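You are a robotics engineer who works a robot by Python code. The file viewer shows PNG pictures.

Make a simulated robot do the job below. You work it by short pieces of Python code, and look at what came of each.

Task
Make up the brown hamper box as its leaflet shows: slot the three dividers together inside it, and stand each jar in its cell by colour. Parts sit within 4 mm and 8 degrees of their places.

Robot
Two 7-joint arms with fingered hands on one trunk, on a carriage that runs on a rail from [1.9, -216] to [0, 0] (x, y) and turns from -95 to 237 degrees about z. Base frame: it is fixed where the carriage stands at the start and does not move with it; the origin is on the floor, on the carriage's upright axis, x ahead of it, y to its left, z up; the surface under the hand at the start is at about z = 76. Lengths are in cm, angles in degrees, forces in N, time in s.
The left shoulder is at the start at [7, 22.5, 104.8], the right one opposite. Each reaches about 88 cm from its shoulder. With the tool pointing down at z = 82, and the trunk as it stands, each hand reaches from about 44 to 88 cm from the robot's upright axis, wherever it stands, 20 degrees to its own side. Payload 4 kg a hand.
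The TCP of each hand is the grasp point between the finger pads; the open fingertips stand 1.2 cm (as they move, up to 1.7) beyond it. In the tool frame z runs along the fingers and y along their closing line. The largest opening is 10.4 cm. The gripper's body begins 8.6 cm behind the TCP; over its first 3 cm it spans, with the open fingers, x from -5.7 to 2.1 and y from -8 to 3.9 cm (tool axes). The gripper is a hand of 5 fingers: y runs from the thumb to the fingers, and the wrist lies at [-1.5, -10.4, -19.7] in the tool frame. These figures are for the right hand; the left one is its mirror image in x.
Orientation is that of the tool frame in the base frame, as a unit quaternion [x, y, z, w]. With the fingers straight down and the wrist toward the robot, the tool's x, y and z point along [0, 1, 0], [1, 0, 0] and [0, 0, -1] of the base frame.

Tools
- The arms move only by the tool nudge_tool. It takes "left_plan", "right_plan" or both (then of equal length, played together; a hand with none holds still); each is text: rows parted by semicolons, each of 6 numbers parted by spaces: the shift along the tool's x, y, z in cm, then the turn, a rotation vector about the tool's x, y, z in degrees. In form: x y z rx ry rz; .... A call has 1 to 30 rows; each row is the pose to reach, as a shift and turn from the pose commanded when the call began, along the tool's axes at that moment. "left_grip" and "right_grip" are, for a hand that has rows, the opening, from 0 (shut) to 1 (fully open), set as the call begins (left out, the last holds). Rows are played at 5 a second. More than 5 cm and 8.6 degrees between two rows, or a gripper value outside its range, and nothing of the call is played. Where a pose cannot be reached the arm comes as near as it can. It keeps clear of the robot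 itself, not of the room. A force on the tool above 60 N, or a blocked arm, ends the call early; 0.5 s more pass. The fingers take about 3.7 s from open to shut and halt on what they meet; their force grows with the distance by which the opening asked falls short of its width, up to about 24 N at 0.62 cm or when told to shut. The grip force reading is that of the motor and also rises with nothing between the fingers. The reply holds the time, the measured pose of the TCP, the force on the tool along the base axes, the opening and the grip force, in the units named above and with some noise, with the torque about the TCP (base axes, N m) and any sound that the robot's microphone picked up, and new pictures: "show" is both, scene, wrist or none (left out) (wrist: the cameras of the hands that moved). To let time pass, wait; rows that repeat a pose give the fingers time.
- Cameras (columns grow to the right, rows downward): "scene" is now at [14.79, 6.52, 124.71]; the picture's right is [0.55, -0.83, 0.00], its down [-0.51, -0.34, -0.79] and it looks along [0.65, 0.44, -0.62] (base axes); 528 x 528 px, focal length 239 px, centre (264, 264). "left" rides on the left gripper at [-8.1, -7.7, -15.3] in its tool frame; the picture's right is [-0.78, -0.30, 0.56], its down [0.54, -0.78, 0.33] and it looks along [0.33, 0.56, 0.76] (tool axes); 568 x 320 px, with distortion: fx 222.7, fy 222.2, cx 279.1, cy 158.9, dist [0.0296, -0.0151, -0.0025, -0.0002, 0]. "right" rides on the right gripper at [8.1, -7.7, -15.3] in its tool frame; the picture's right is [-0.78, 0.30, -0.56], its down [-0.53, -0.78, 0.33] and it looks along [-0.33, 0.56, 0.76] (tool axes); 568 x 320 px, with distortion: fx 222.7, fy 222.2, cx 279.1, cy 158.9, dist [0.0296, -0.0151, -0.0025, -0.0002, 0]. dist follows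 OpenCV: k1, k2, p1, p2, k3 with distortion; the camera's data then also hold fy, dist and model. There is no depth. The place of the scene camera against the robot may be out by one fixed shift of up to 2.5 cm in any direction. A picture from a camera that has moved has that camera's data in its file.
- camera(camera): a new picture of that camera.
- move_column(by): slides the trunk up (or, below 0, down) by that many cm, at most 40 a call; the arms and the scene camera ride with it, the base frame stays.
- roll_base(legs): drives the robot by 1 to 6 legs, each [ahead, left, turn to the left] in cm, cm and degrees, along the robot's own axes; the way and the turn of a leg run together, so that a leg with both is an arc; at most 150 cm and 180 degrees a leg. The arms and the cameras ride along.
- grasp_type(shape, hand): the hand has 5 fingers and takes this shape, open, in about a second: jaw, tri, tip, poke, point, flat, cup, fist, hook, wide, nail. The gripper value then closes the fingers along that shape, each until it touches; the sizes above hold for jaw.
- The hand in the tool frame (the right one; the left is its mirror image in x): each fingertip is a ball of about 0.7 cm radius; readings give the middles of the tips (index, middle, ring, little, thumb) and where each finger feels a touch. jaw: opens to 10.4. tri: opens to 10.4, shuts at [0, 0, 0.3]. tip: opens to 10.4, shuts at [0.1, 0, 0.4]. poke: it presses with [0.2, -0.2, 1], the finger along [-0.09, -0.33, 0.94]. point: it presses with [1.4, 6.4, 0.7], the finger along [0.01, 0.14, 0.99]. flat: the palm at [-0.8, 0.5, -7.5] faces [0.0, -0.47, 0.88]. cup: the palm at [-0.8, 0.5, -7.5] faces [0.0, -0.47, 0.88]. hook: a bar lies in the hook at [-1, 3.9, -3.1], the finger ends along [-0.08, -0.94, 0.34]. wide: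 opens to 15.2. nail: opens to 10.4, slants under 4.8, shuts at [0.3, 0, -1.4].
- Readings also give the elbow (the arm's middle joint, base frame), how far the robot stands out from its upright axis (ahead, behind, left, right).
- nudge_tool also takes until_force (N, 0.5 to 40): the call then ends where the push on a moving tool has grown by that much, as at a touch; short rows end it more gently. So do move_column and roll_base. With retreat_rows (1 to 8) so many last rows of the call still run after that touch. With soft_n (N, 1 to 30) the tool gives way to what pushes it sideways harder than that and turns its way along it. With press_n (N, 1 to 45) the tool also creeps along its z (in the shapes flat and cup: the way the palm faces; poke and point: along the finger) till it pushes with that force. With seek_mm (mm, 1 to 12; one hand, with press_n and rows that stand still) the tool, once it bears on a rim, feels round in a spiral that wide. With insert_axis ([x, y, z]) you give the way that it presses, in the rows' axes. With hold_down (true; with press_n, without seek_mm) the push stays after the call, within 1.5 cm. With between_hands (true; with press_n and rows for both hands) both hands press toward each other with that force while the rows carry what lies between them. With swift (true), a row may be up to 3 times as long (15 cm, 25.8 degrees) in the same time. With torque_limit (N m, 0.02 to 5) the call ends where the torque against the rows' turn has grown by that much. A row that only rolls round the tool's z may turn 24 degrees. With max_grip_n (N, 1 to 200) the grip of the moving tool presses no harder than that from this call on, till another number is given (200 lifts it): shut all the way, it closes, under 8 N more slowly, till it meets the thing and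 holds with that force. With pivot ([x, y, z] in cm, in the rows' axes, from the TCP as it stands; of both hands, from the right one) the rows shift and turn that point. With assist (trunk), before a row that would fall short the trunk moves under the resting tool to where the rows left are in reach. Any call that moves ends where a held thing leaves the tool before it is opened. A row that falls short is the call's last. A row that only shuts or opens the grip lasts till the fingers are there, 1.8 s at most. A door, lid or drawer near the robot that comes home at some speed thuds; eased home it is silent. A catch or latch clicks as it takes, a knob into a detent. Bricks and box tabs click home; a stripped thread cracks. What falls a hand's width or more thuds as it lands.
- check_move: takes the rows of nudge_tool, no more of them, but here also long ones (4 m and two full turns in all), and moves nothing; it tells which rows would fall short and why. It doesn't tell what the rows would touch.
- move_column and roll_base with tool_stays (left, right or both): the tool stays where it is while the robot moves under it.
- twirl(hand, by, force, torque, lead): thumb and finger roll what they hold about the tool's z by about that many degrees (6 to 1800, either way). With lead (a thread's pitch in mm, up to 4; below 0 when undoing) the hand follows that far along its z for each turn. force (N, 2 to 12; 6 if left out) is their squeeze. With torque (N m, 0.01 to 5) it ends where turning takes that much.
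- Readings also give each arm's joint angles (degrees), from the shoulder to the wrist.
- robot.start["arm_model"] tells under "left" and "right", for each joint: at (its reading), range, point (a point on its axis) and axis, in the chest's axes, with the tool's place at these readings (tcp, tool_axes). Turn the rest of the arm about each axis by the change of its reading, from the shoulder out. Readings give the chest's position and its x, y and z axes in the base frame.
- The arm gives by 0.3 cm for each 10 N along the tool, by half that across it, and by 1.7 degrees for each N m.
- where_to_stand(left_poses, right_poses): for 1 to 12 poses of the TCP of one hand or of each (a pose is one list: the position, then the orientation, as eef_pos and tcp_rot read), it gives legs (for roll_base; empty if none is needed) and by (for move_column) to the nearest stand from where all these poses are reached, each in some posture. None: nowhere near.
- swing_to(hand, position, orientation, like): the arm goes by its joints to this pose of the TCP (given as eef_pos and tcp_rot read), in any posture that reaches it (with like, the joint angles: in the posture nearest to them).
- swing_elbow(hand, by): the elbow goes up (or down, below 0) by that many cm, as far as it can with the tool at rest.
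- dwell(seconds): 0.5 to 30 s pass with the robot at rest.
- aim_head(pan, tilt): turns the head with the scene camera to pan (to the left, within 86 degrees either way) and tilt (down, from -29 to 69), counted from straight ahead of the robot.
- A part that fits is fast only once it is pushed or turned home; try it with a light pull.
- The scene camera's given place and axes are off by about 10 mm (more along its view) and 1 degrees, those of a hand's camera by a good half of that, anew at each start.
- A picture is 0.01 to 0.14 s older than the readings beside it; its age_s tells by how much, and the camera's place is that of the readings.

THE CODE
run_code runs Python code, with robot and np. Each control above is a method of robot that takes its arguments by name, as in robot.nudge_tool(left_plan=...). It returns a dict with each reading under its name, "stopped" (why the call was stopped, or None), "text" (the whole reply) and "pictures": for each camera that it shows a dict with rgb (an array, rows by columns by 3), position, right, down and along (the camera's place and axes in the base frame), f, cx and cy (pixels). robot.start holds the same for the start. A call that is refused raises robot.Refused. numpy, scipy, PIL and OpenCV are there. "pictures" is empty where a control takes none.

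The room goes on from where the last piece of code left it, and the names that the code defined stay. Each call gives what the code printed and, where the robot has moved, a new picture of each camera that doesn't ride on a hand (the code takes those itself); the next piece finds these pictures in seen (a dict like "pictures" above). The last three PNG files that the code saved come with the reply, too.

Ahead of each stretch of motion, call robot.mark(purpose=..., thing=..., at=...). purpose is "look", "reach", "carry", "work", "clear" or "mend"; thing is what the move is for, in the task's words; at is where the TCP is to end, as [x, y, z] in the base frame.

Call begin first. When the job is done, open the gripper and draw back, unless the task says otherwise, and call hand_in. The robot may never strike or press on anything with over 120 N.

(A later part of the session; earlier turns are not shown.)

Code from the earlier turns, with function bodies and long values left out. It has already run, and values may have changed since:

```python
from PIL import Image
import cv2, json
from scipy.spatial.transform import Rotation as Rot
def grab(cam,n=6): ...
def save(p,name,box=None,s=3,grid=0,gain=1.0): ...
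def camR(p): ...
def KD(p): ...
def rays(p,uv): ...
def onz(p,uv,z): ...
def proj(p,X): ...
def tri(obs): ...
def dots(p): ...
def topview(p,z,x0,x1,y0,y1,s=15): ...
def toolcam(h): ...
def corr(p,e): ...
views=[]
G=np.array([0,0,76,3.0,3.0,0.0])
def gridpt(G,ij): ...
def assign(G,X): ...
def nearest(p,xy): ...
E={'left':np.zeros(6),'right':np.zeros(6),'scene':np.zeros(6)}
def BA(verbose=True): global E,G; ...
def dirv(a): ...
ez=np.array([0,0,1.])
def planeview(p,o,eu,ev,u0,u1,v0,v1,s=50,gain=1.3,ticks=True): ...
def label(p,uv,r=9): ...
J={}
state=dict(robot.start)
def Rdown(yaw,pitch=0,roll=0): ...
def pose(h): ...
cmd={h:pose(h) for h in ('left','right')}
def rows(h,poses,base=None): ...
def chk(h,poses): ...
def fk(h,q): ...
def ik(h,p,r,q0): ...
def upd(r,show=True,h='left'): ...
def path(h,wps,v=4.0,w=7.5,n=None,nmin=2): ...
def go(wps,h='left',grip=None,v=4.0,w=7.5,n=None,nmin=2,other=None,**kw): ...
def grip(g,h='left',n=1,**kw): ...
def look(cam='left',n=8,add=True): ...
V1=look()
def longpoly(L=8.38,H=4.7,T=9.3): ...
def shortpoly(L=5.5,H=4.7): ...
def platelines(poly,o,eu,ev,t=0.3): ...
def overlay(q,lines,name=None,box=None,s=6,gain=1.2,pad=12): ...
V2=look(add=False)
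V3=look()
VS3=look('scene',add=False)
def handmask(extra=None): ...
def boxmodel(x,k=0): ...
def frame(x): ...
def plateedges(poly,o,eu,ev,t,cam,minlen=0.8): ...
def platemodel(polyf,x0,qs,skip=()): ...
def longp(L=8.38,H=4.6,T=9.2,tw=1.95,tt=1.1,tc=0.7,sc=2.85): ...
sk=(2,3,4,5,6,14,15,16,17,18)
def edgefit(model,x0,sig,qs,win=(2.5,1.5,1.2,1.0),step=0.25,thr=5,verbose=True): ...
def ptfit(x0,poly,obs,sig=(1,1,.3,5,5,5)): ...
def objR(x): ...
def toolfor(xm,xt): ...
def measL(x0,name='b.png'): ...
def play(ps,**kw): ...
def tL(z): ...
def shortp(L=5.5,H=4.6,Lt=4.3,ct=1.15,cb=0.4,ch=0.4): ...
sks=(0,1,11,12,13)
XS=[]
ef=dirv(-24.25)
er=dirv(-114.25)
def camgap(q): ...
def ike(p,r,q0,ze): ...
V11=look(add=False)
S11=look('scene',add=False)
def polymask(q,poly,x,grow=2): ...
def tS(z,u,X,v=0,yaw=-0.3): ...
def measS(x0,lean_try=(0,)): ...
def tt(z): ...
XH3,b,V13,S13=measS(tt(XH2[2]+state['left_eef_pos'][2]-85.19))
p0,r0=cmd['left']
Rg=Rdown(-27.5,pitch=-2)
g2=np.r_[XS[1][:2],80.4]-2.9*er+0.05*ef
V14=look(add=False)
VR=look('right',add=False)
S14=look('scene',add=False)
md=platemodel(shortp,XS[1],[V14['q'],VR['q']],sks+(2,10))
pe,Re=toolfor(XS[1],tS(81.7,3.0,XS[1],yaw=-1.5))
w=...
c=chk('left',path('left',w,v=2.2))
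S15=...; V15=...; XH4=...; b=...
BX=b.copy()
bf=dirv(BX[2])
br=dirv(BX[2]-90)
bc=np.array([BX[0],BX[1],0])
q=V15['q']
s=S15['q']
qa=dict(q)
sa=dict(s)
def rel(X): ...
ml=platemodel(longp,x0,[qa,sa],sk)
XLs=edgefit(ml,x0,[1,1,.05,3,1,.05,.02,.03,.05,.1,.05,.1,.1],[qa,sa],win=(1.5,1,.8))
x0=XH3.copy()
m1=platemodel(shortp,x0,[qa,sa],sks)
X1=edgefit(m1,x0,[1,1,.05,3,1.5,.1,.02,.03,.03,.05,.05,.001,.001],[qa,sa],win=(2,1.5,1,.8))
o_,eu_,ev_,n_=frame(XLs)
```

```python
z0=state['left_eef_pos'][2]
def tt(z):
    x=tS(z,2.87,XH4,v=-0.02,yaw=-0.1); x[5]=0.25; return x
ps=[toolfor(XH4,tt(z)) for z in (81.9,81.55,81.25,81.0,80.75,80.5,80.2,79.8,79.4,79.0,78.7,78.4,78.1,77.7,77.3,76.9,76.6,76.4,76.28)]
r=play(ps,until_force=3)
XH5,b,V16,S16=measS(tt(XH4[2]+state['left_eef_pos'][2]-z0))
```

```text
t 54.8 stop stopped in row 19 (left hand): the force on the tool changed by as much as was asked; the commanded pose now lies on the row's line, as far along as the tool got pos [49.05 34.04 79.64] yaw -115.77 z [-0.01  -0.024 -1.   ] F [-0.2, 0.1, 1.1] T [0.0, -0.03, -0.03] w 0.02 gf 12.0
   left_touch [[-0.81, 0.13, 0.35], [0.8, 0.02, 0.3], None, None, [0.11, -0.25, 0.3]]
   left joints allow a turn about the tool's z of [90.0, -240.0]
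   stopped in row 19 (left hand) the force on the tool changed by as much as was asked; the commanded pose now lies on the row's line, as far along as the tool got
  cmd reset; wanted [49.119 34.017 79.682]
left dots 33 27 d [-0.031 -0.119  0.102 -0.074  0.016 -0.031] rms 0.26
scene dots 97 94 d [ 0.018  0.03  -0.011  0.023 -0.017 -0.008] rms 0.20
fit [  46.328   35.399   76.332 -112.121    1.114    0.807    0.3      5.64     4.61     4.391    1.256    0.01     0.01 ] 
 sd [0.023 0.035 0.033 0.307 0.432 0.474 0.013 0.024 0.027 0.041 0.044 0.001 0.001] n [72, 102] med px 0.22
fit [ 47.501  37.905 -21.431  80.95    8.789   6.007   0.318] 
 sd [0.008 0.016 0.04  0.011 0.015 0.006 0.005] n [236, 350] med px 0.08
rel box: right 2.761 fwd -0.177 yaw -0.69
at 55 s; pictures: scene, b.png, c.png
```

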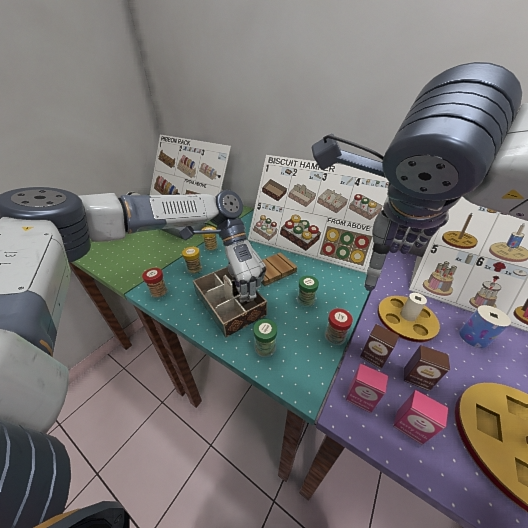

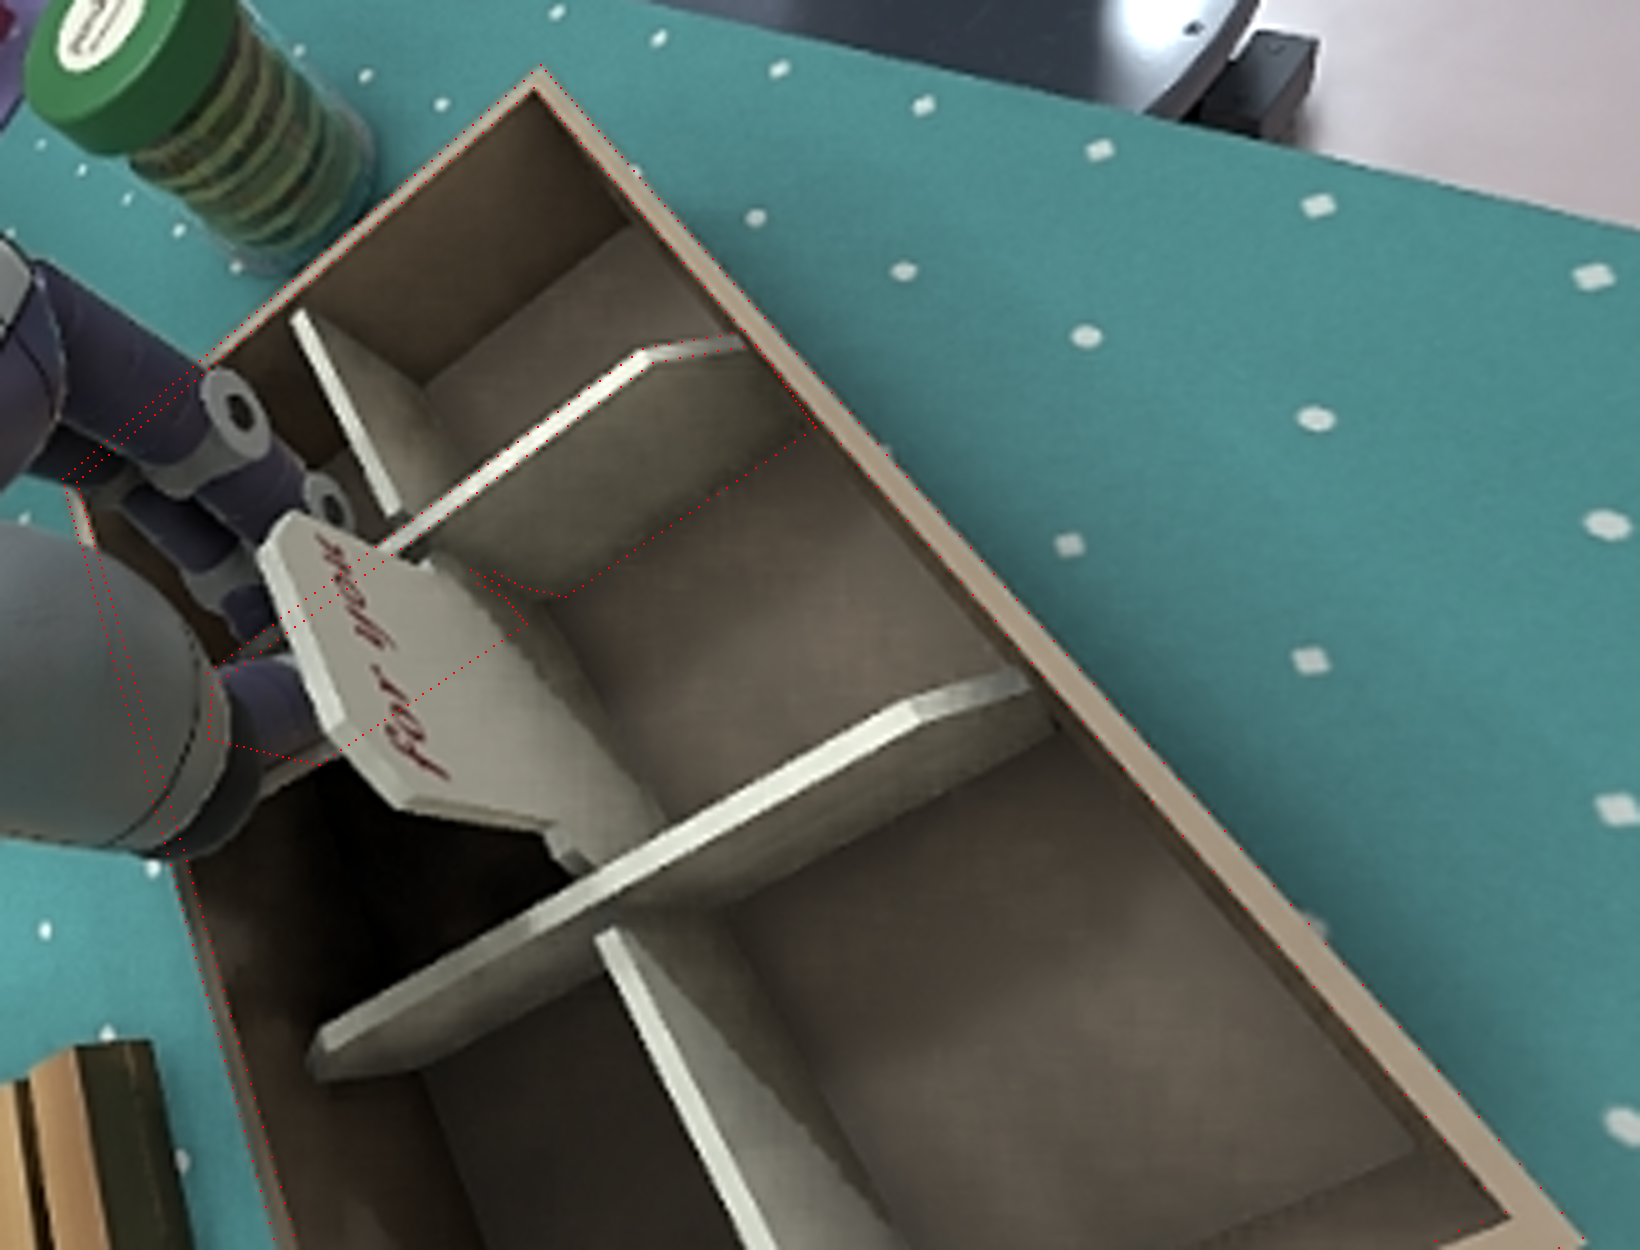

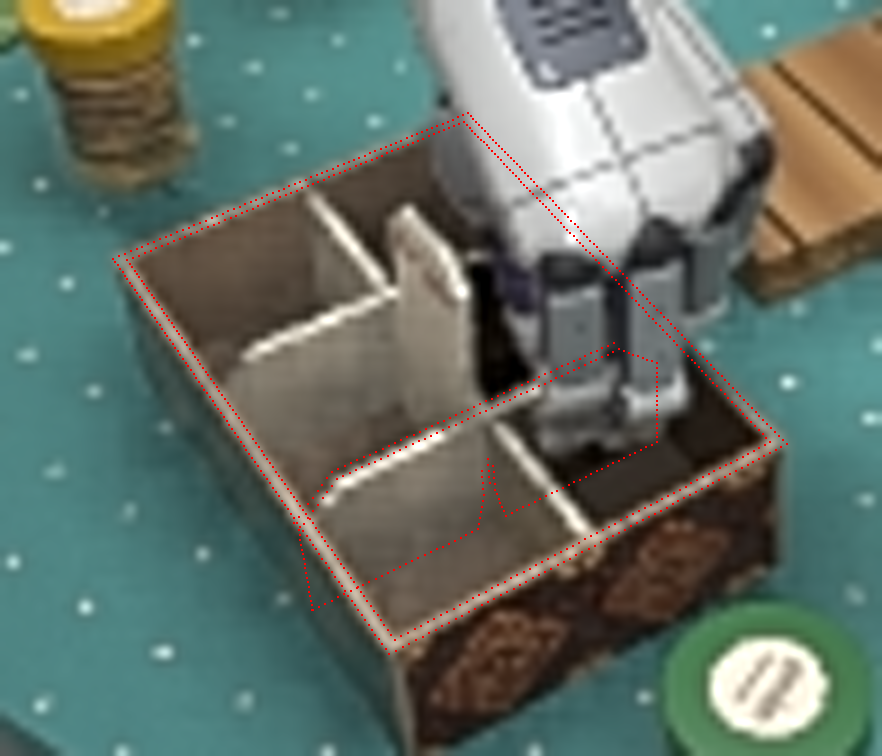

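```python
for v in (V14,V15): views.append(v)
BA(False); print(G,E)
Rq,Lq,Sq=[v['q'] for v in views[:3]]
def circ(c,r,a0=0,a1=360,n=24):
    a=np.linspace(a0,a1,n+1); P=[np.array(c)+r*dirv(t)/np.cos(np.radians((a1-a0)/n/2))**0.67 for t in a]; return [(P[i],P[i+1]) for i in range(n)]
JJ={}
for k,qs in {'Gb':[V1['q'],V2['q'],V3['q'],Rq,Lq,Sq],'Gf':[V3['q'],V11['q'],V15['q'],Lq,Sq],'Rr':[Rq,Lq,Sq],'Rl':[Lq,Sq],'Yn':[Lq,Sq,V3['q']],'Yf':[Sq]}.items():
    qs=[{a:b_ for a,b_ in q.items() if a!='mask'} for q in qs]
    def md(x,i):
        a=np.degrees(np.arctan2(J[k][1]-qs[i]['position'][1],J[k][0]-qs[i]['position'][0]))
        return circ(x[:3],x[3],a-85,a+85,12)+circ(x[:3],x[4],n=16)+circ(x[:3]-[0,0,x[5]],x[3],a+110,a+250,10)
    sg=[1,1,.3,.2,.2,.3] if len(qs)>1 else [1,1,.01,.05,.05,.05]
    X=edgefit(md,np.r_[J[k][:2],83.18,2.42,1.25,1.3],sg,qs,win=(2,1.5,1,.8),verbose=False); JJ[k]=X; print(k,X)
X=JJ['Gf']; ls=circ(X[:3],X[3])+circ(X[:3]-[0,0,X[5]],X[3])+circ([X[0],X[1],76],2.35)
Image.fromarray(np.hstack([overlay(q,ls,box=[int(proj(q,[X[0],X[1],80])[0,0])-50,max(0,int(proj(q,[X[0],X[1],80])[0,1])-60),int(proj(q,[X[0],X[1],80])[0,0])+50,max(0,int(proj(q,[X[0],X[1],80])[0,1])-60)+110],s=5,gain=1.4) for q in (V3['q'],V15['q'])])).save('a.png')
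```

```text
[56.091 25.388 75.947  3.     2.977  0.502] {'left': array([ 0.121,  0.119, -0.455, -0.041,  0.47 ,  0.382]), 'right': array([ 0.336, -0.286,  0.162,  0.294,  0.358, -0.082]), 'scene': array([ 0.981, -0.193,  1.096, -0.329,  0.286,  0.21 ])}
Gb [59.527 21.305 83.141  2.444  1.297  1.508]
Gf [41.635 22.772 83.148  2.427  1.298  1.626]
Rr [53.1   10.706 83.11   2.416  1.314  1.546]
Rl [39.812 57.229 83.062  2.394  1.305  1.555]
Yn [52.423 56.28  83.106  2.416  1.305  1.743]
Yf [64.358 60.325 83.18   2.437  1.271  1.319]
at 55 s; pictures: a.png
```

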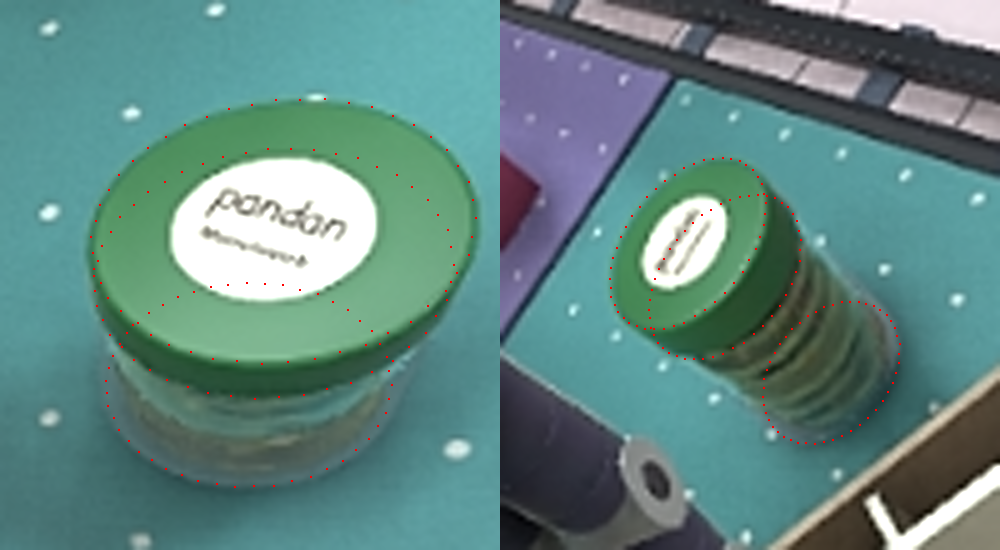

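```python
ims=[]
for S in (VS3,S14,S11,S15):
    p_,Rt=S['tcp']; M=Rt.as_matrix(); q=corr(corr(S['p'],S['d']),E['scene'])
    ls=[]
    for x in (2.6,):
        for z in (-2,-4): ls.append((p_+M@[x,-2,z],p_+M@[x,4,z]))
        for y in (-2,0,2,4): ls.append((p_+M@[x,y,-2],p_+M@[x,y,-4]))
    c=proj(q,p_+M@[1,1,-4])[0].astype(int)
    ims.append(overlay(q,ls,box=[c[0]-30,c[1]-30,c[0]+30,c[1]+30],s=9,gain=1.5))
Image.fromarray(np.vstack([np.hstack(ims[:2]),np.hstack(ims[2:])])).save('a.png')
BX=b.copy(); BX[:2]=[47.51,37.93]; bf=dirv(BX[2]); br=dirv(BX[2]-90); bc=np.array([BX[0],BX[1],0])
def cell(i,j,z=83.0): return bc+5.72*i*br+2.9*j*bf+[0,0,z]
q0=np.array(state['left_joint angles'])
for nm,p_,ys in (('Gf',JJ['Gf'][:3],(-112,-22,20,55)),('FM',cell(0,-1),(-125,-112,55)),('FMup',cell(0,-1,90),(-125,-112,55)),('Gb',JJ['Gb'][:3],(-112,-70)),('Rr',JJ['Rr'][:3],(-67,)),('Rl',JJ['Rl'][:3],(-22,20)),('Yn',JJ['Yn'][:3],(-22,20)),('Yf',JJ['Yf'][:3],(23,))):
    for y in ys:
        qq=q0.copy(); qq[6]=y+10
        qq,e=ike(p_,Rdown(y),qq,108); print(nm,y,np.round(qq),round(e,2),round(camgap(qq),1))
```

```text
Gf -112 [ 103.   65. -110.  110.  129.  -69.  -78.] 0.0 8.0
Gf -22 [ 115.   76. -122.  141.   59.  -55.   52.] 0.0 10.9
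Gf 20 [ 102.   61. -108.  143.   52.  -90.  104.] 0.26 10.9
Gf 55 [  98.   48. -104.  136.   66. -110.  140.] 0.0 10.9
FM -125 [ 106.   68. -115.   86.  131.  -93. -111.] 0.0 6.1
FM -112 [ 109.   72. -118.   89.  133.  -86. -102.] 0.0 6.1
FM 55 [ 113.   76. -120.  129.   54.  -93.  110.] 0.0 10.9
FMup -125 [ 104.   69. -101.   85.  131. -104. -104.] 0.0 4.1
FMup -112 [ 107.   73. -104.   88.  132.  -96.  -94.] 0.0 4.0
FMup 55 [ 111.   77. -103.  129.   62. -102.  102.] 0.0 10.9
Gb -112 [  98.   37. -109.   63.  140.  -81.  -94.] 0.0 6.4
Gb -70 [  99.   50. -107.   86.  123.  -52.  -47.] 0.0 10.4
Rr -67 [  98.   47. -105.  105.  102.  -44.  -15.] 0.0 10.9
Rl -22 [ 70. 107. -80.  98. 118. -50. -41.] 0.0 10.6
Rl 20 [ 73. 110. -82. 114.  73. -48.  33.] 0.0 10.9
Yn -22 [ 136.   83. -146.   80.  119.  -49.  -38.] 0.0 10.7
Yn 20 [ 140.   87. -146.   96.   71.  -52.   36.] 0.03 10.9
Yf 23 [ 104.   65. -118.   62.   88.  -45.   24.] 0.0 10.9
at 55 s; pictures: a.png
```

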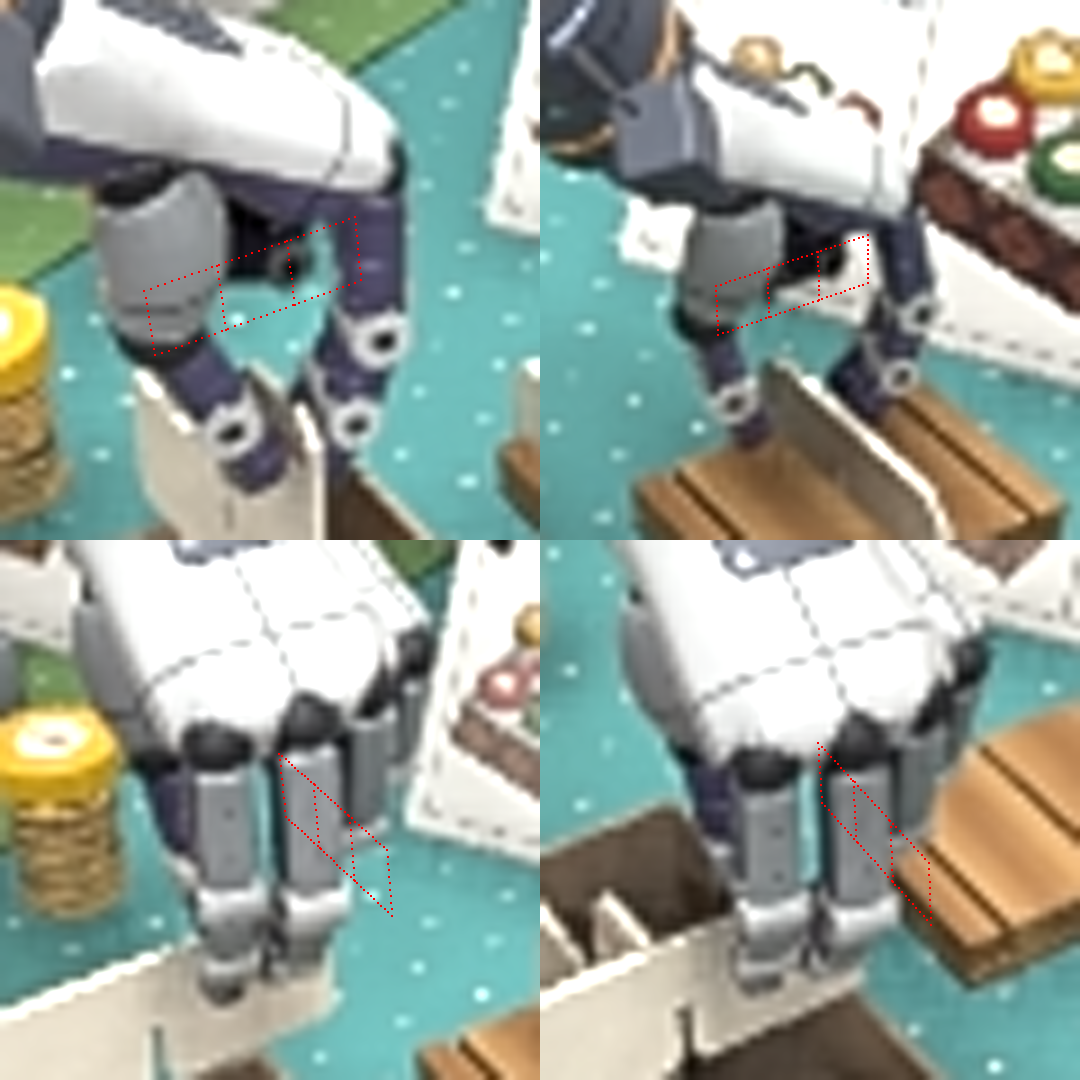

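```python
p0,r0=cmd['left']
robot.mark(purpose='clear',thing='second short divider',at=(p0+[0,0,8]).tolist())
r=grip(0.16)
def jargrasp(c,R,depth=0.72):
    return np.array([c[0],c[1],c[2]-depth])-R.apply([0,0.0,0.33])
Rg=Rdown(-116,roll=12)
g=jargrasp(np.r_[JJ['Gf'][:2],83.14],Rg)
robot.mark(purpose='reach',thing='green jar for the front row',at=g.tolist())
w=[(p0+[0,0,2.5]+0.1*bf,r0),(p0+[0,0,5.5]+0.5*bf+0.7*br,r0),(p0+[0,0,8]+0.3*bf+5*br,Rdown(-116,roll=4)),(g+[0,0,4.8]-1.5*br,Rg),(g+[0,0,2.6],Rg),(g+[0,0,1.5],Rg),(g,Rg)]
r=go(w,grip=0.68,v=2.0); print(state['left_joint angles'],state['left_elbow'],state['left_fingertips'])
V17=look(add=False); S17=look('scene',add=False)
X=JJ['Gf']; ls=circ(X[:3],X[3])+circ([X[0],X[1],76],2.38)
overlay(V17['q'],ls,'a.png',pad=50,s=5); save(S17['p'],'b.png',(180,245,310,365),8)
```

```text
t 56.1 stop None pos [49.05 34.05 79.61] yaw -115.77 z [-0.011 -0.022 -1.   ] F [0.1, 0.2, -0.4] T [0.03, -0.02, 0.01] w 1.82 gf 0.1
   left_mean force [0.05, 0.03, 0.35]
   right_mean force [-0.01, -0.07, -0.03]
   left joints allow a turn about the tool's z of [90.0, -240.0]
  tips [[-0.9, 1.45, 0.42], [0.79, 1.61, 0.37], [2.57, -0.78, -5.68], [3.71, -0.78, -6.4], [0.05, -1.56, 0.3]]
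t 59.5 stop None pos [41.64 22.77 82.61] yaw -115.68 z [ 0.187 -0.092 -0.978] F [-0.3, -0.5, -0.1] T [0.02, 0.01, -0.01] w 6.93 gf 0.1
   left joints allow a turn about the tool's z of [140.0, -90.0]
[102.1, 71.1, -108.6, 115.7, 126.2, -63.0, -87.1] [19.57, 54.0, 107.09] [[-0.82, 4.19, 0.39], [0.9, 4.27, 0.39], [2.45, -0.72, -5.62], [3.73, -0.87, -6.2], [0.09, -4.43, 0.2]]
left dots 48 37 d [ 0.014 -0.079  0.029 -0.049 -0.036  0.036] rms 0.21
scene dots 74 71 d [ 0.001 -0.003 -0.038  0.003 -0.011 -0.019] rms 0.20
at 60 s; pictures: scene, a.png, b.png
```

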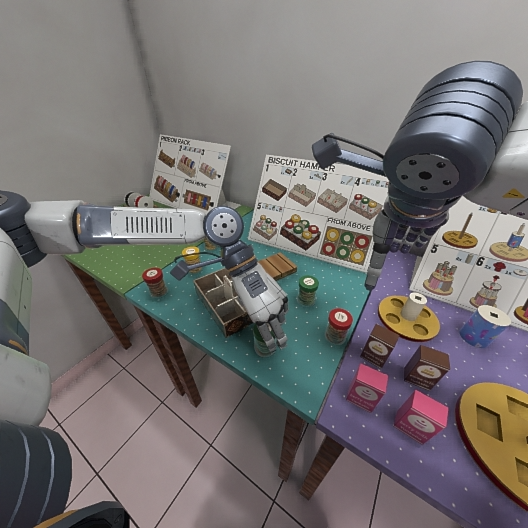

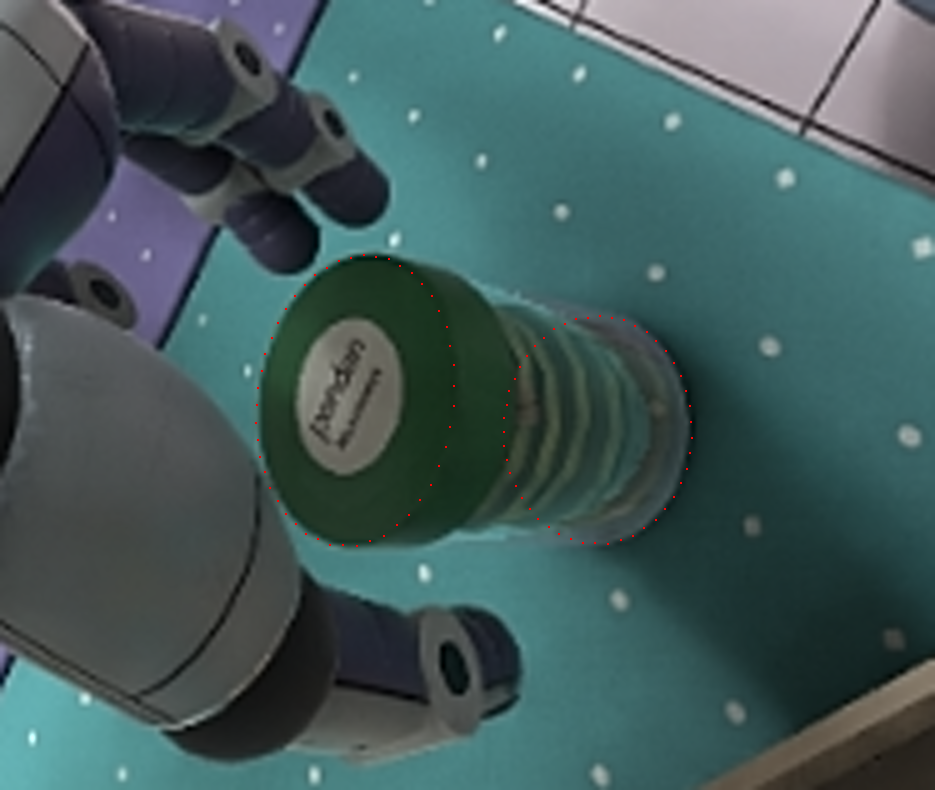

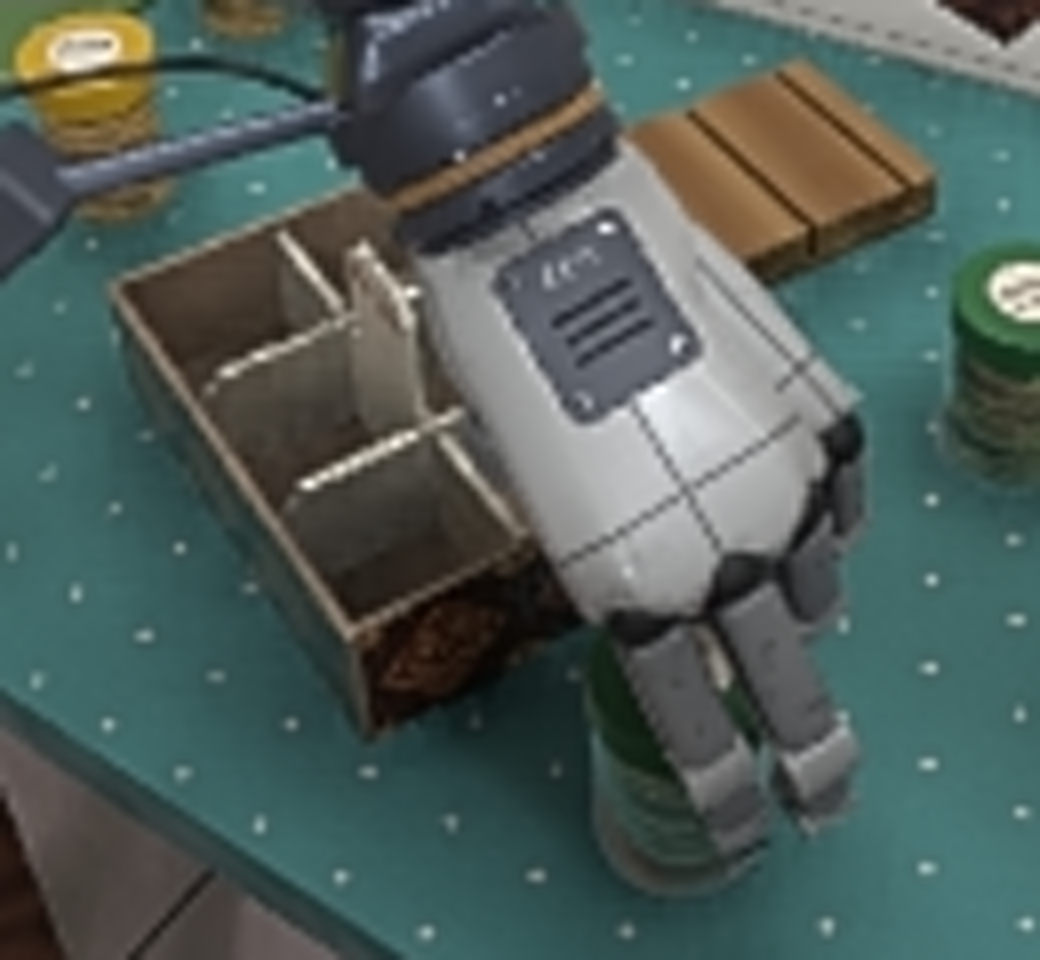

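```python
def jarframe(x):
    a=ez+np.tan(np.radians(x[3]))*br+np.tan(np.radians(x[4]))*bf; a/=np.linalg.norm(a)
    e1=np.cross(a,bf); e1/=np.linalg.norm(e1); e2=np.cross(a,e1); return np.array(x[:3]),a,e1,e2
def jarmodel(x0,qs,bottom=True):
    angs=[]
    for q in qs:
        c,a,e1,e2=jarframe(x0); d=c-q['position']; angs.append((np.degrees(np.arctan2(d@e2,d@e1)),np.degrees(np.arcsin(min(1,2.41/np.hypot(d@e1,d@e2))))))
    def md(x,k):
        c,a,e1,e2=jarframe(x); A,dl=angs[k]
        def arc(h,r,a0,a1,n):
            t=np.radians(np.linspace(a0,a1,n+1)); r=r/np.cos((t[1]-t[0])/2)**0.67; P=[c-h*a+r*(np.cos(s)*e1+np.sin(s)*e2) for s in t]; return [(P[i],P[i+1]) for i in range(n)]
        out=arc(0.03,2.42,A-90-dl,A+90+dl,14)+arc(0,1.3,0,360,16)+arc(1.55,2.42,A+100+dl,A+260-dl,8)
        if bottom: out+=arc(7.15,2.36,A+100+dl,A+260-dl,10)
        return out
    return md
def handmask2():
    m=np.zeros((320,568),np.uint8)
    cv2.fillPoly(m,[np.array([(0,200),(50,200),(140,140),(185,110),(222,112),(262,135),(286,165),(280,174),(262,182),(240,170),(235,178),(255,200),(264,226),(303,232),(303,256),(262,262),(235,270),(190,250),(165,320),(0,320)],np.int32)],1)
    return m>0
def measJ(x0,bottom=True,tilt=3,box=True):
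    V=look(add=False); S=look('scene',add=False); V['q']['mask']=handmask2(); qs=[V['q'],S['q']]
    md=jarmodel(x0,qs,bottom)
    X=edgefit(md,x0,[.4,.4,.1,tilt,tilt],qs,win=(3,2.5,2,1.5,1),thr=3)
    b=edgefit(boxmodel,BX,[.3,.3,1,.02,.02,.02,.01],qs,win=(1.3,1.0,0.8),verbose=False)
    c,a,_,_=jarframe(X); f_=dirv(b[2]); r_=dirv(b[2]-90); o=np.array([b[0],b[1],0])
    print('box',b[:3],'top rel %.2f %.2f z %.2f | bottom rel %.2f %.2f z %.2f'%((c-o)@r_,(c-o)@f_,c[2],(c-7.2*a-o)@r_,(c-7.2*a-o)@f_,(c-7.2*a)[2]))
    overlay(V['q'],md(X,0)+boxmodel(b),'b.png',box=[215,120,400,300],s=6,gain=1.5); overlay(S['q'],md(X,1)+boxmodel(b),'c.png',s=9)
    return X,b,V,S
def topnow(c0,pz0):
    p_,R_=pose('left'); return p_+(R_*pz0[1].inv()).apply(np.array(c0)-pz0[0])
pz=pose('left')
r=grip(0.0,max_grip_n=14)
c0=np.r_[JJ['Gf'][:2],83.14]
if sum(t is not None for t in r.get('left_touch',[]))>=3 and state['left_gripper_width']>4:
    off=g-c0
    e=cell(0,-1,88.8)-0.3*bf+off
    robot.mark(purpose='carry',thing='green jar for the front row',at=(cell(0,-1,83.45)+off).tolist())
    w=[(g+[0,0,2],Rg),(g+[0,0,5]-0.5*bf-0.3*br,Rg),(g+[0,0,6.8]-2.2*bf-4*br,Rg),(e+[0,0,0.9]-0.7*bf+4*br,Rg),(e,Rg)]
    r=go(w,v=2.0); print(state['left_fingertips'])
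    XJ,b,V18,S18=measJ(np.r_[topnow(c0,pz),0,0])
```

```text
t 61.5 stop None pos [41.64 22.77 82.66] yaw -115.68 z [ 0.189 -0.092 -0.978] F [0.3, -0.2, 0.3] T [0.03, 0.0, 0.01] w 4.16 gf 13.8
   left_mean force [-0.02, 0.2, 0.07]
   left_touch [[-0.67, 2.28, 0.42], [0.75, 2.27, 0.45], None, None, [0.02, -2.48, 0.28]]
   right_mean force [0.11, -0.08, -0.1]
   left joints allow a turn about the tool's z of [140.0, -90.0]
  tips [[-0.94, 2.64, 0.42], [0.88, 2.68, 0.37], [2.46, -0.69, -6.03], [3.59, -0.76, -6.76], [0.0, -2.98, 0.32]]
t 64.8 stop None pos [44.58 39.11 88.27] yaw -115.69 z [ 0.189 -0.094 -0.978] F [0.1, 0.3, -1.0] T [0.02, 0.04, -0.02] w 4.13 gf 13.9
   left_touch [[-0.69, 2.35, 0.38], [0.7, 2.29, 0.37], None, None, [0.02, -2.63, 0.3]]
   left joints allow a turn about the tool's z of [90.0, -240.0]
[[-0.94, 2.64, 0.42], [0.88, 2.68, 0.37], [2.54, -0.59, -6.46], [3.66, -0.56, -7.2], [-0.03, -3.15, 0.37]]
left dots 54 53 d [ 0.068  0.027  0.005 -0.076 -0.082  0.046] rms 0.23
scene dots 106 103 d [ 0.003 -0.01  -0.014 -0.01   0.006 -0.   ] rms 0.20
fit [44.546 39.313 88.673 -0.625 -1.208] 
 sd [0.021 0.026 0.03  0.292 0.298] n [71, 66] med px 0.27
box [ 47.445  37.776 -21.893] top rel -0.35 -3.26 z 88.67 | bottom rel -0.27 -3.11 z 81.48
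at 65 s; pictures: scene, b.png, c.png
```

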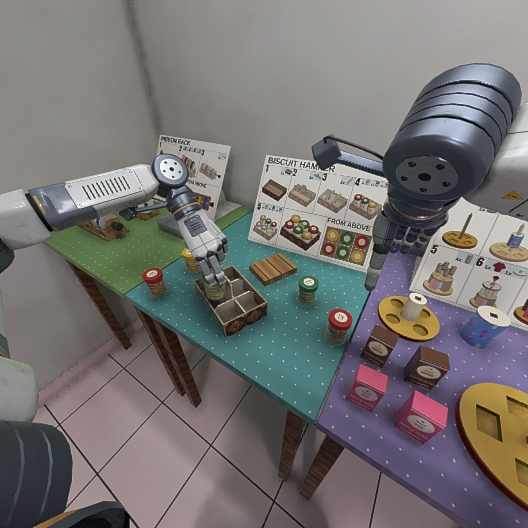

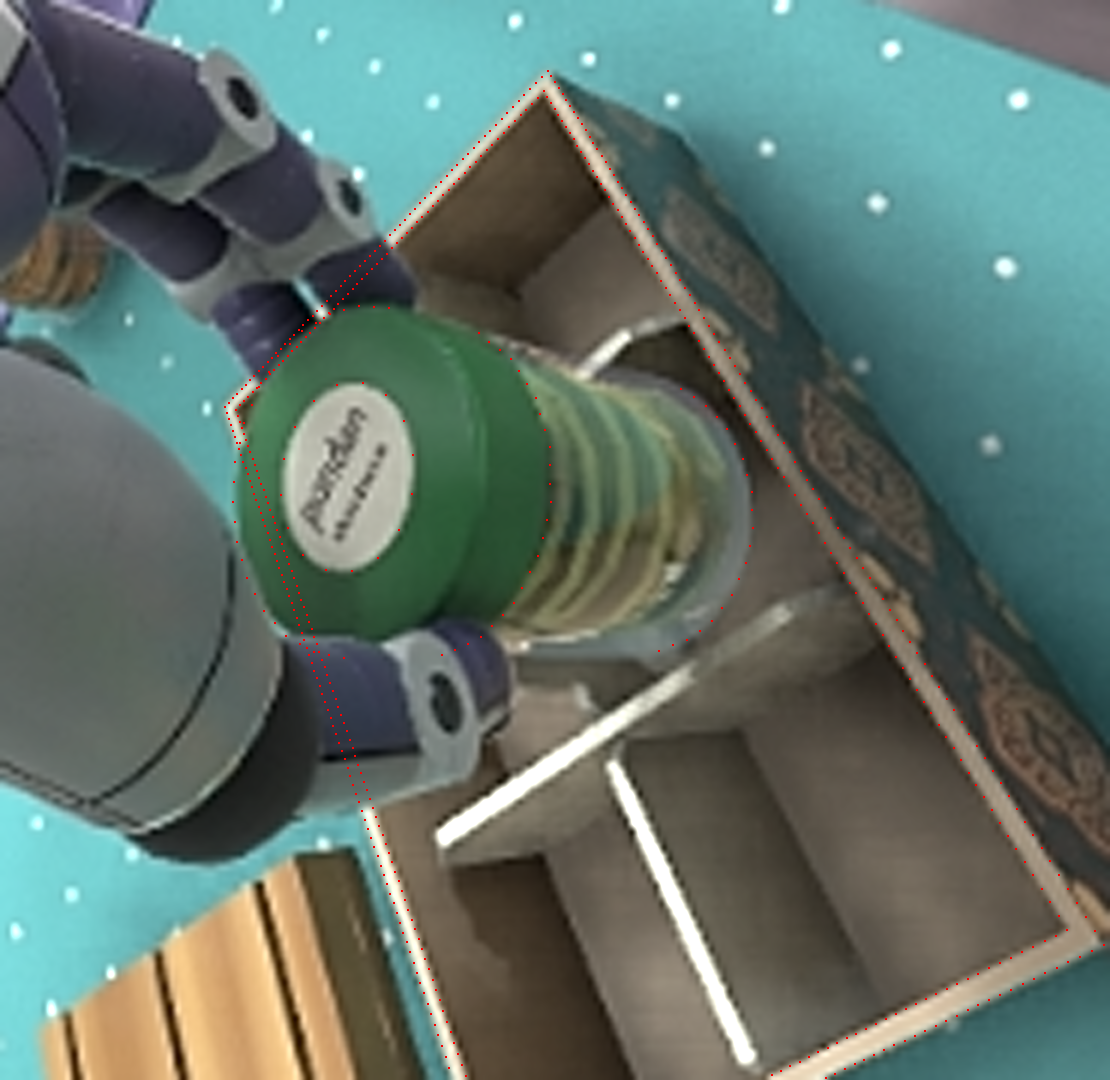

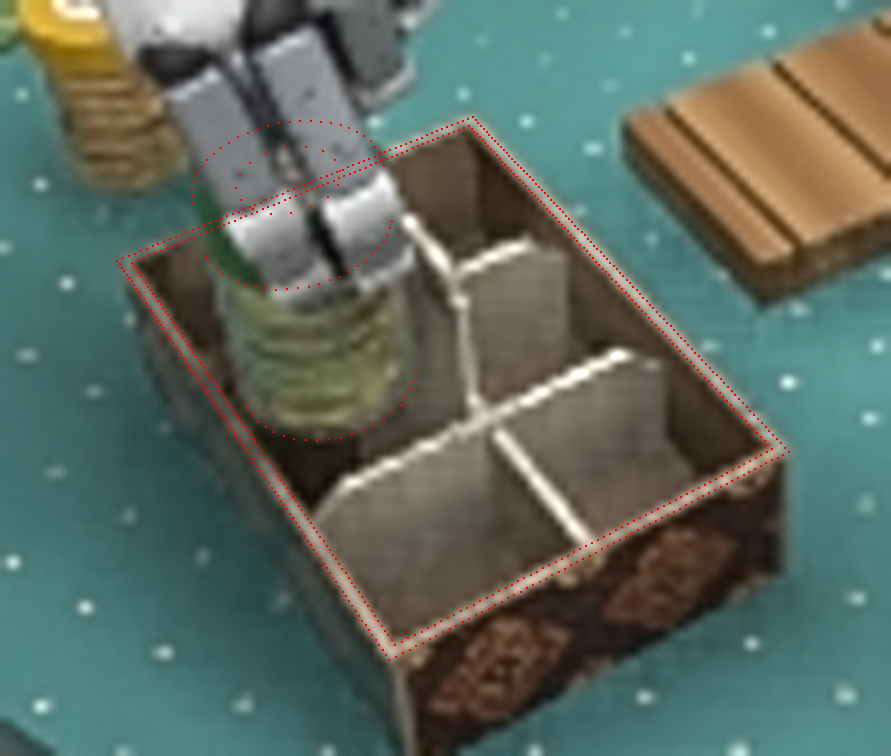

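```python
def setbox(b):
    global BX,bf,br,bc
    BX=b.copy(); bf=dirv(BX[2]); br=dirv(BX[2]-90); bc=np.array([BX[0],BX[1],0])
def lower(X,i,j,k=0.8):
    c,a,_,_=jarframe(X); dR=Rot.from_rotvec(k*np.cross(a,ez)); p_,r_=cmd['left']
    zs=[c[2]-0.05,min(c[2]-0.15,88.5),88.2,87.8,87.3,86.8,86.3,85.8,85.3,84.8,84.35,83.95,83.7,83.55,83.45,83.37]
    ps=[(cell(i,j,z)+dR.apply(p_-c),dR*r_) for z in zs]
    pz=pose('left'); r=play(ps,until_force=3); t=topnow(c,pz); print('top now',t); return t
setbox(b)
t=lower(XJ,0,-1)
XJ2,b,V19,S19=measJ(np.r_[t,0,0],bottom=False,tilt=0.5)
```

```text
t 68.3 stop None pos [44.61 38.73 83.15] yaw -115.63 z [ 0.178 -0.077 -0.981] F [0.6, 0.4, 1.0] T [0.01, -0.02, 0.02] w 4.13 gf 14.0
   left_touch [[-0.74, 2.31, 0.39], [0.7, 2.27, 0.41], None, None, [-0.02, -2.59, 0.24]]
   left joints allow a turn about the tool's z of [90.0, -240.0]
top now [44.58  38.926 83.557]
left dots 53 51 d [-0.03  -0.013 -0.071 -0.065  0.022  0.001] rms 0.25
scene dots 109 106 d [-0.009 -0.028 -0.003 -0.034  0.013 -0.008] rms 0.19
fit [44.652 38.829 83.606  0.083  0.156] 
 sd [0.021 0.027 0.031 0.435 0.445] n [53, 52] med px 0.18
box [ 47.444  37.773 -21.902] top rel 0.06 -2.98 z 83.61 | bottom rel 0.05 -3.00 z 76.41
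at 68 s; pictures: scene, b.png, c.png
```

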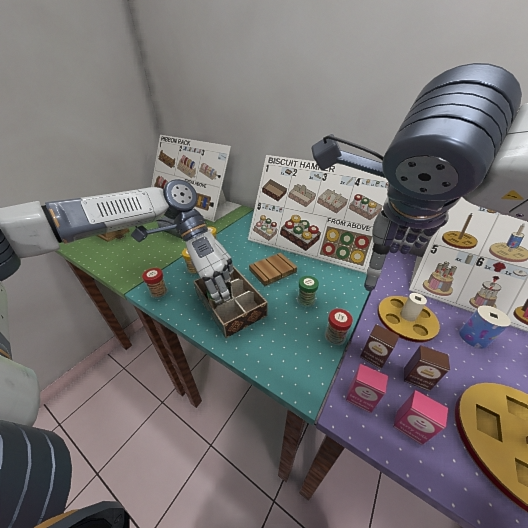

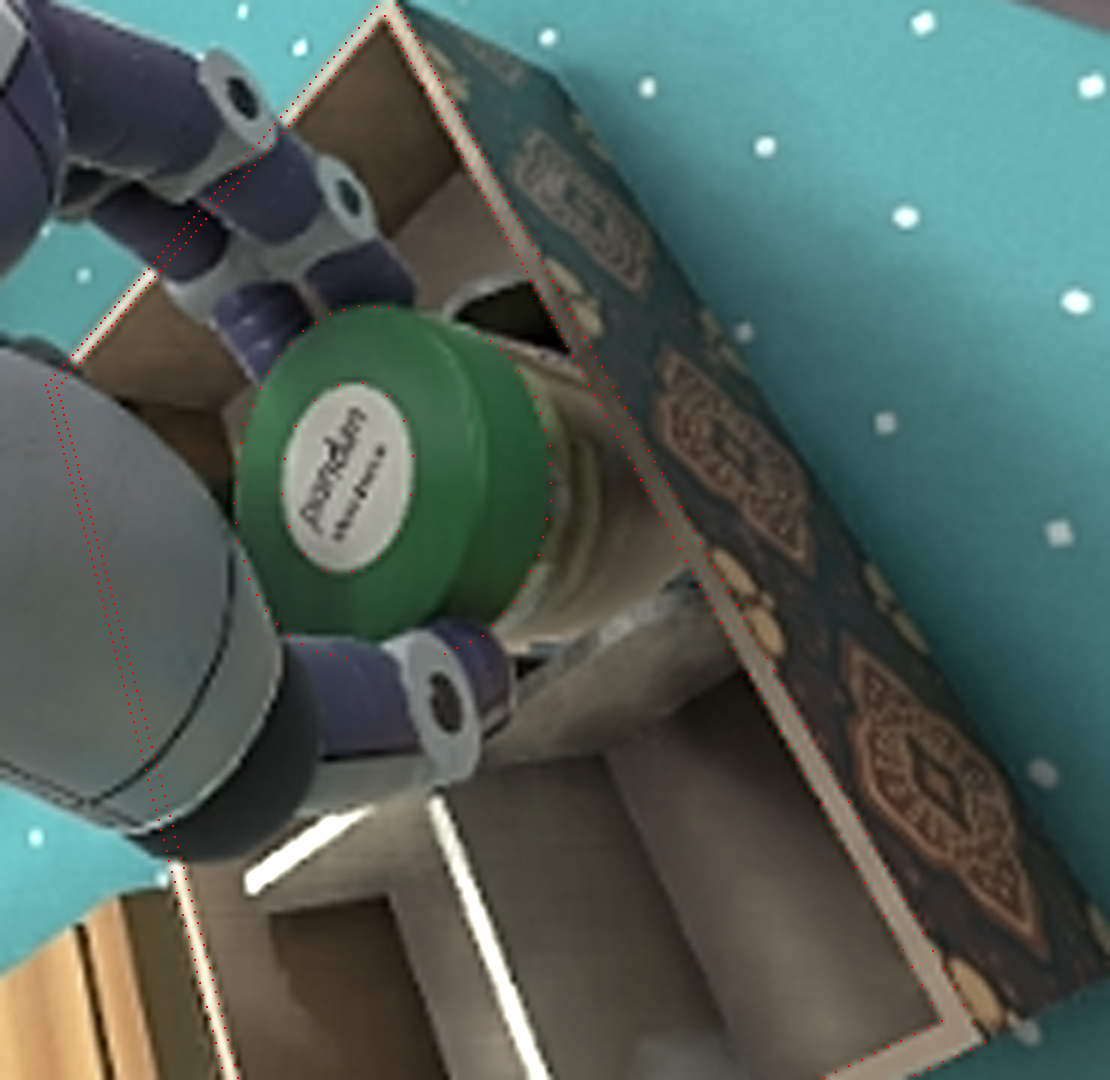

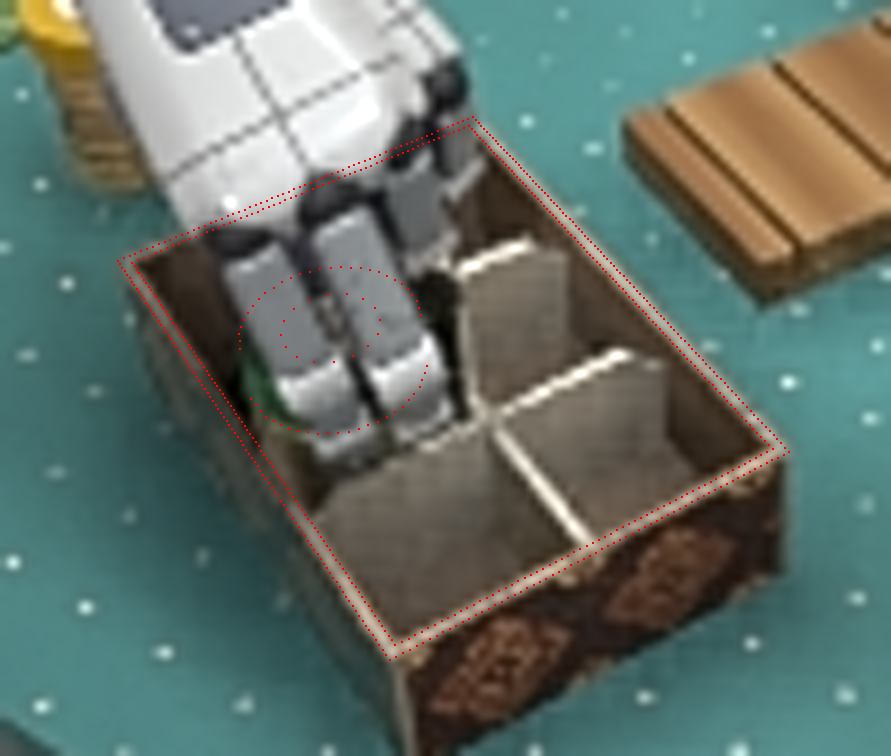

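```python
def release(name,op=0.58):
    robot.mark(purpose='clear',thing=name,at=(cmd['left'][0]+[0,0,5]).tolist()); return grip(op)
def checkgrasp(key):
    V=look(add=False); S=look('scene',add=False)
    x0=np.r_[JJ[key][:2],83.14,0,0]; V['q']['mask']=handmask2(); md=jarmodel(x0,[V['q']])
    X=edgefit(md,x0,[.4,.4,.02,.05,.05],[V['q']],win=(3,2,1.5,1),thr=3,verbose=False)
    p_,R_=pose('left'); print('jar',X[:3],'in tool',R_.inv().apply(X[:3]-p_))
    overlay(V['q'],md(X,0),'a.png',box=[215,120,400,300],s=4,gain=1.4); save(S['p'],'b.png',(170,240,290,345),7)
    return X,V,S
release('green jar for the front row')
p0,r0=cmd['left']
Rg=Rdown(-30)
g=jargrasp(np.r_[JJ['Rl'][:2],83.14],Rg)
robot.mark(purpose='reach',thing='red jar for the front row',at=g.tolist())
w=[(p0+[0,0,2]-0.2*bf,r0),(p0+[0,0,4.2]-1.2*bf-0.5*br,r0),(p0+[0,0,6]-2*bf-5*br,Rdown(-95,roll=9)),(g+[0,0,4.8]+1.5*br,Rdown(-36)),(g+[0,0,2.6],Rg),(g+[0,0,1.5],Rg),(g,Rg)]
c=chk('left',path('left',w,v=2.0))
if 'every row is in reach' in c['text']:
    r=go(w,grip=0.68,v=2.0); print(state['left_joint angles'],state['left_elbow'])
    XG,V20,S20=checkgrasp('Rl')
```

```text
t 69.7 stop None pos [44.61 38.74 83.1 ] yaw -115.63 z [ 0.178 -0.077 -0.981] F [-0.1, -0.2, 0.5] T [-0.01, 0.0, -0.02] w 6.16 gf 0.2
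   left_mean force [0.18, 0.15, 0.5]
   right_mean force [-0.27, 0.11, 0.01]
   left joints allow a turn about the tool's z of [90.0, -240.0]
  tips [[-0.94, 3.66, 0.4], [0.91, 3.66, 0.43], [2.56, -0.78, -5.87], [3.53, -0.8, -6.14], [0.04, -3.82, 0.25]]
left every row is in reach
left fingertips at the last pose, as now bent (base frame): [[42.5, 54.6, 82.3], [43.4, 56.2, 82.3], [40.3, 59.8, 88.5], [40.8, 60.8, 88.9], [36.4, 59.1, 82.4]]
t 74.0 stop None pos [39.62 57.26 82.65] yaw -30.00 z [-0.001 -0.005 -1.   ] F [-0.6, 1.1, -0.5] T [0.02, -0.02, 0.0] w 7.19 gf 0.1
   left joints allow a turn about the tool's z of [140.0, -200.0]
[105.4, 105.2, -105.0, 93.7, 112.5, -63.1, -47.2] [0.25, 55.78, 102.21]
left dots 69 69 d [ 0.051 -0.045 -0.032 -0.023 -0.014  0.079] rms 0.15
scene dots 110 106 d [-0.032 -0.043 -0.016 -0.035  0.027 -0.013] rms 0.20
jar [39.76  57.179 83.137] in tool [-0.003  0.162 -0.487]
at 74 s; pictures: scene, a.png, b.png
```

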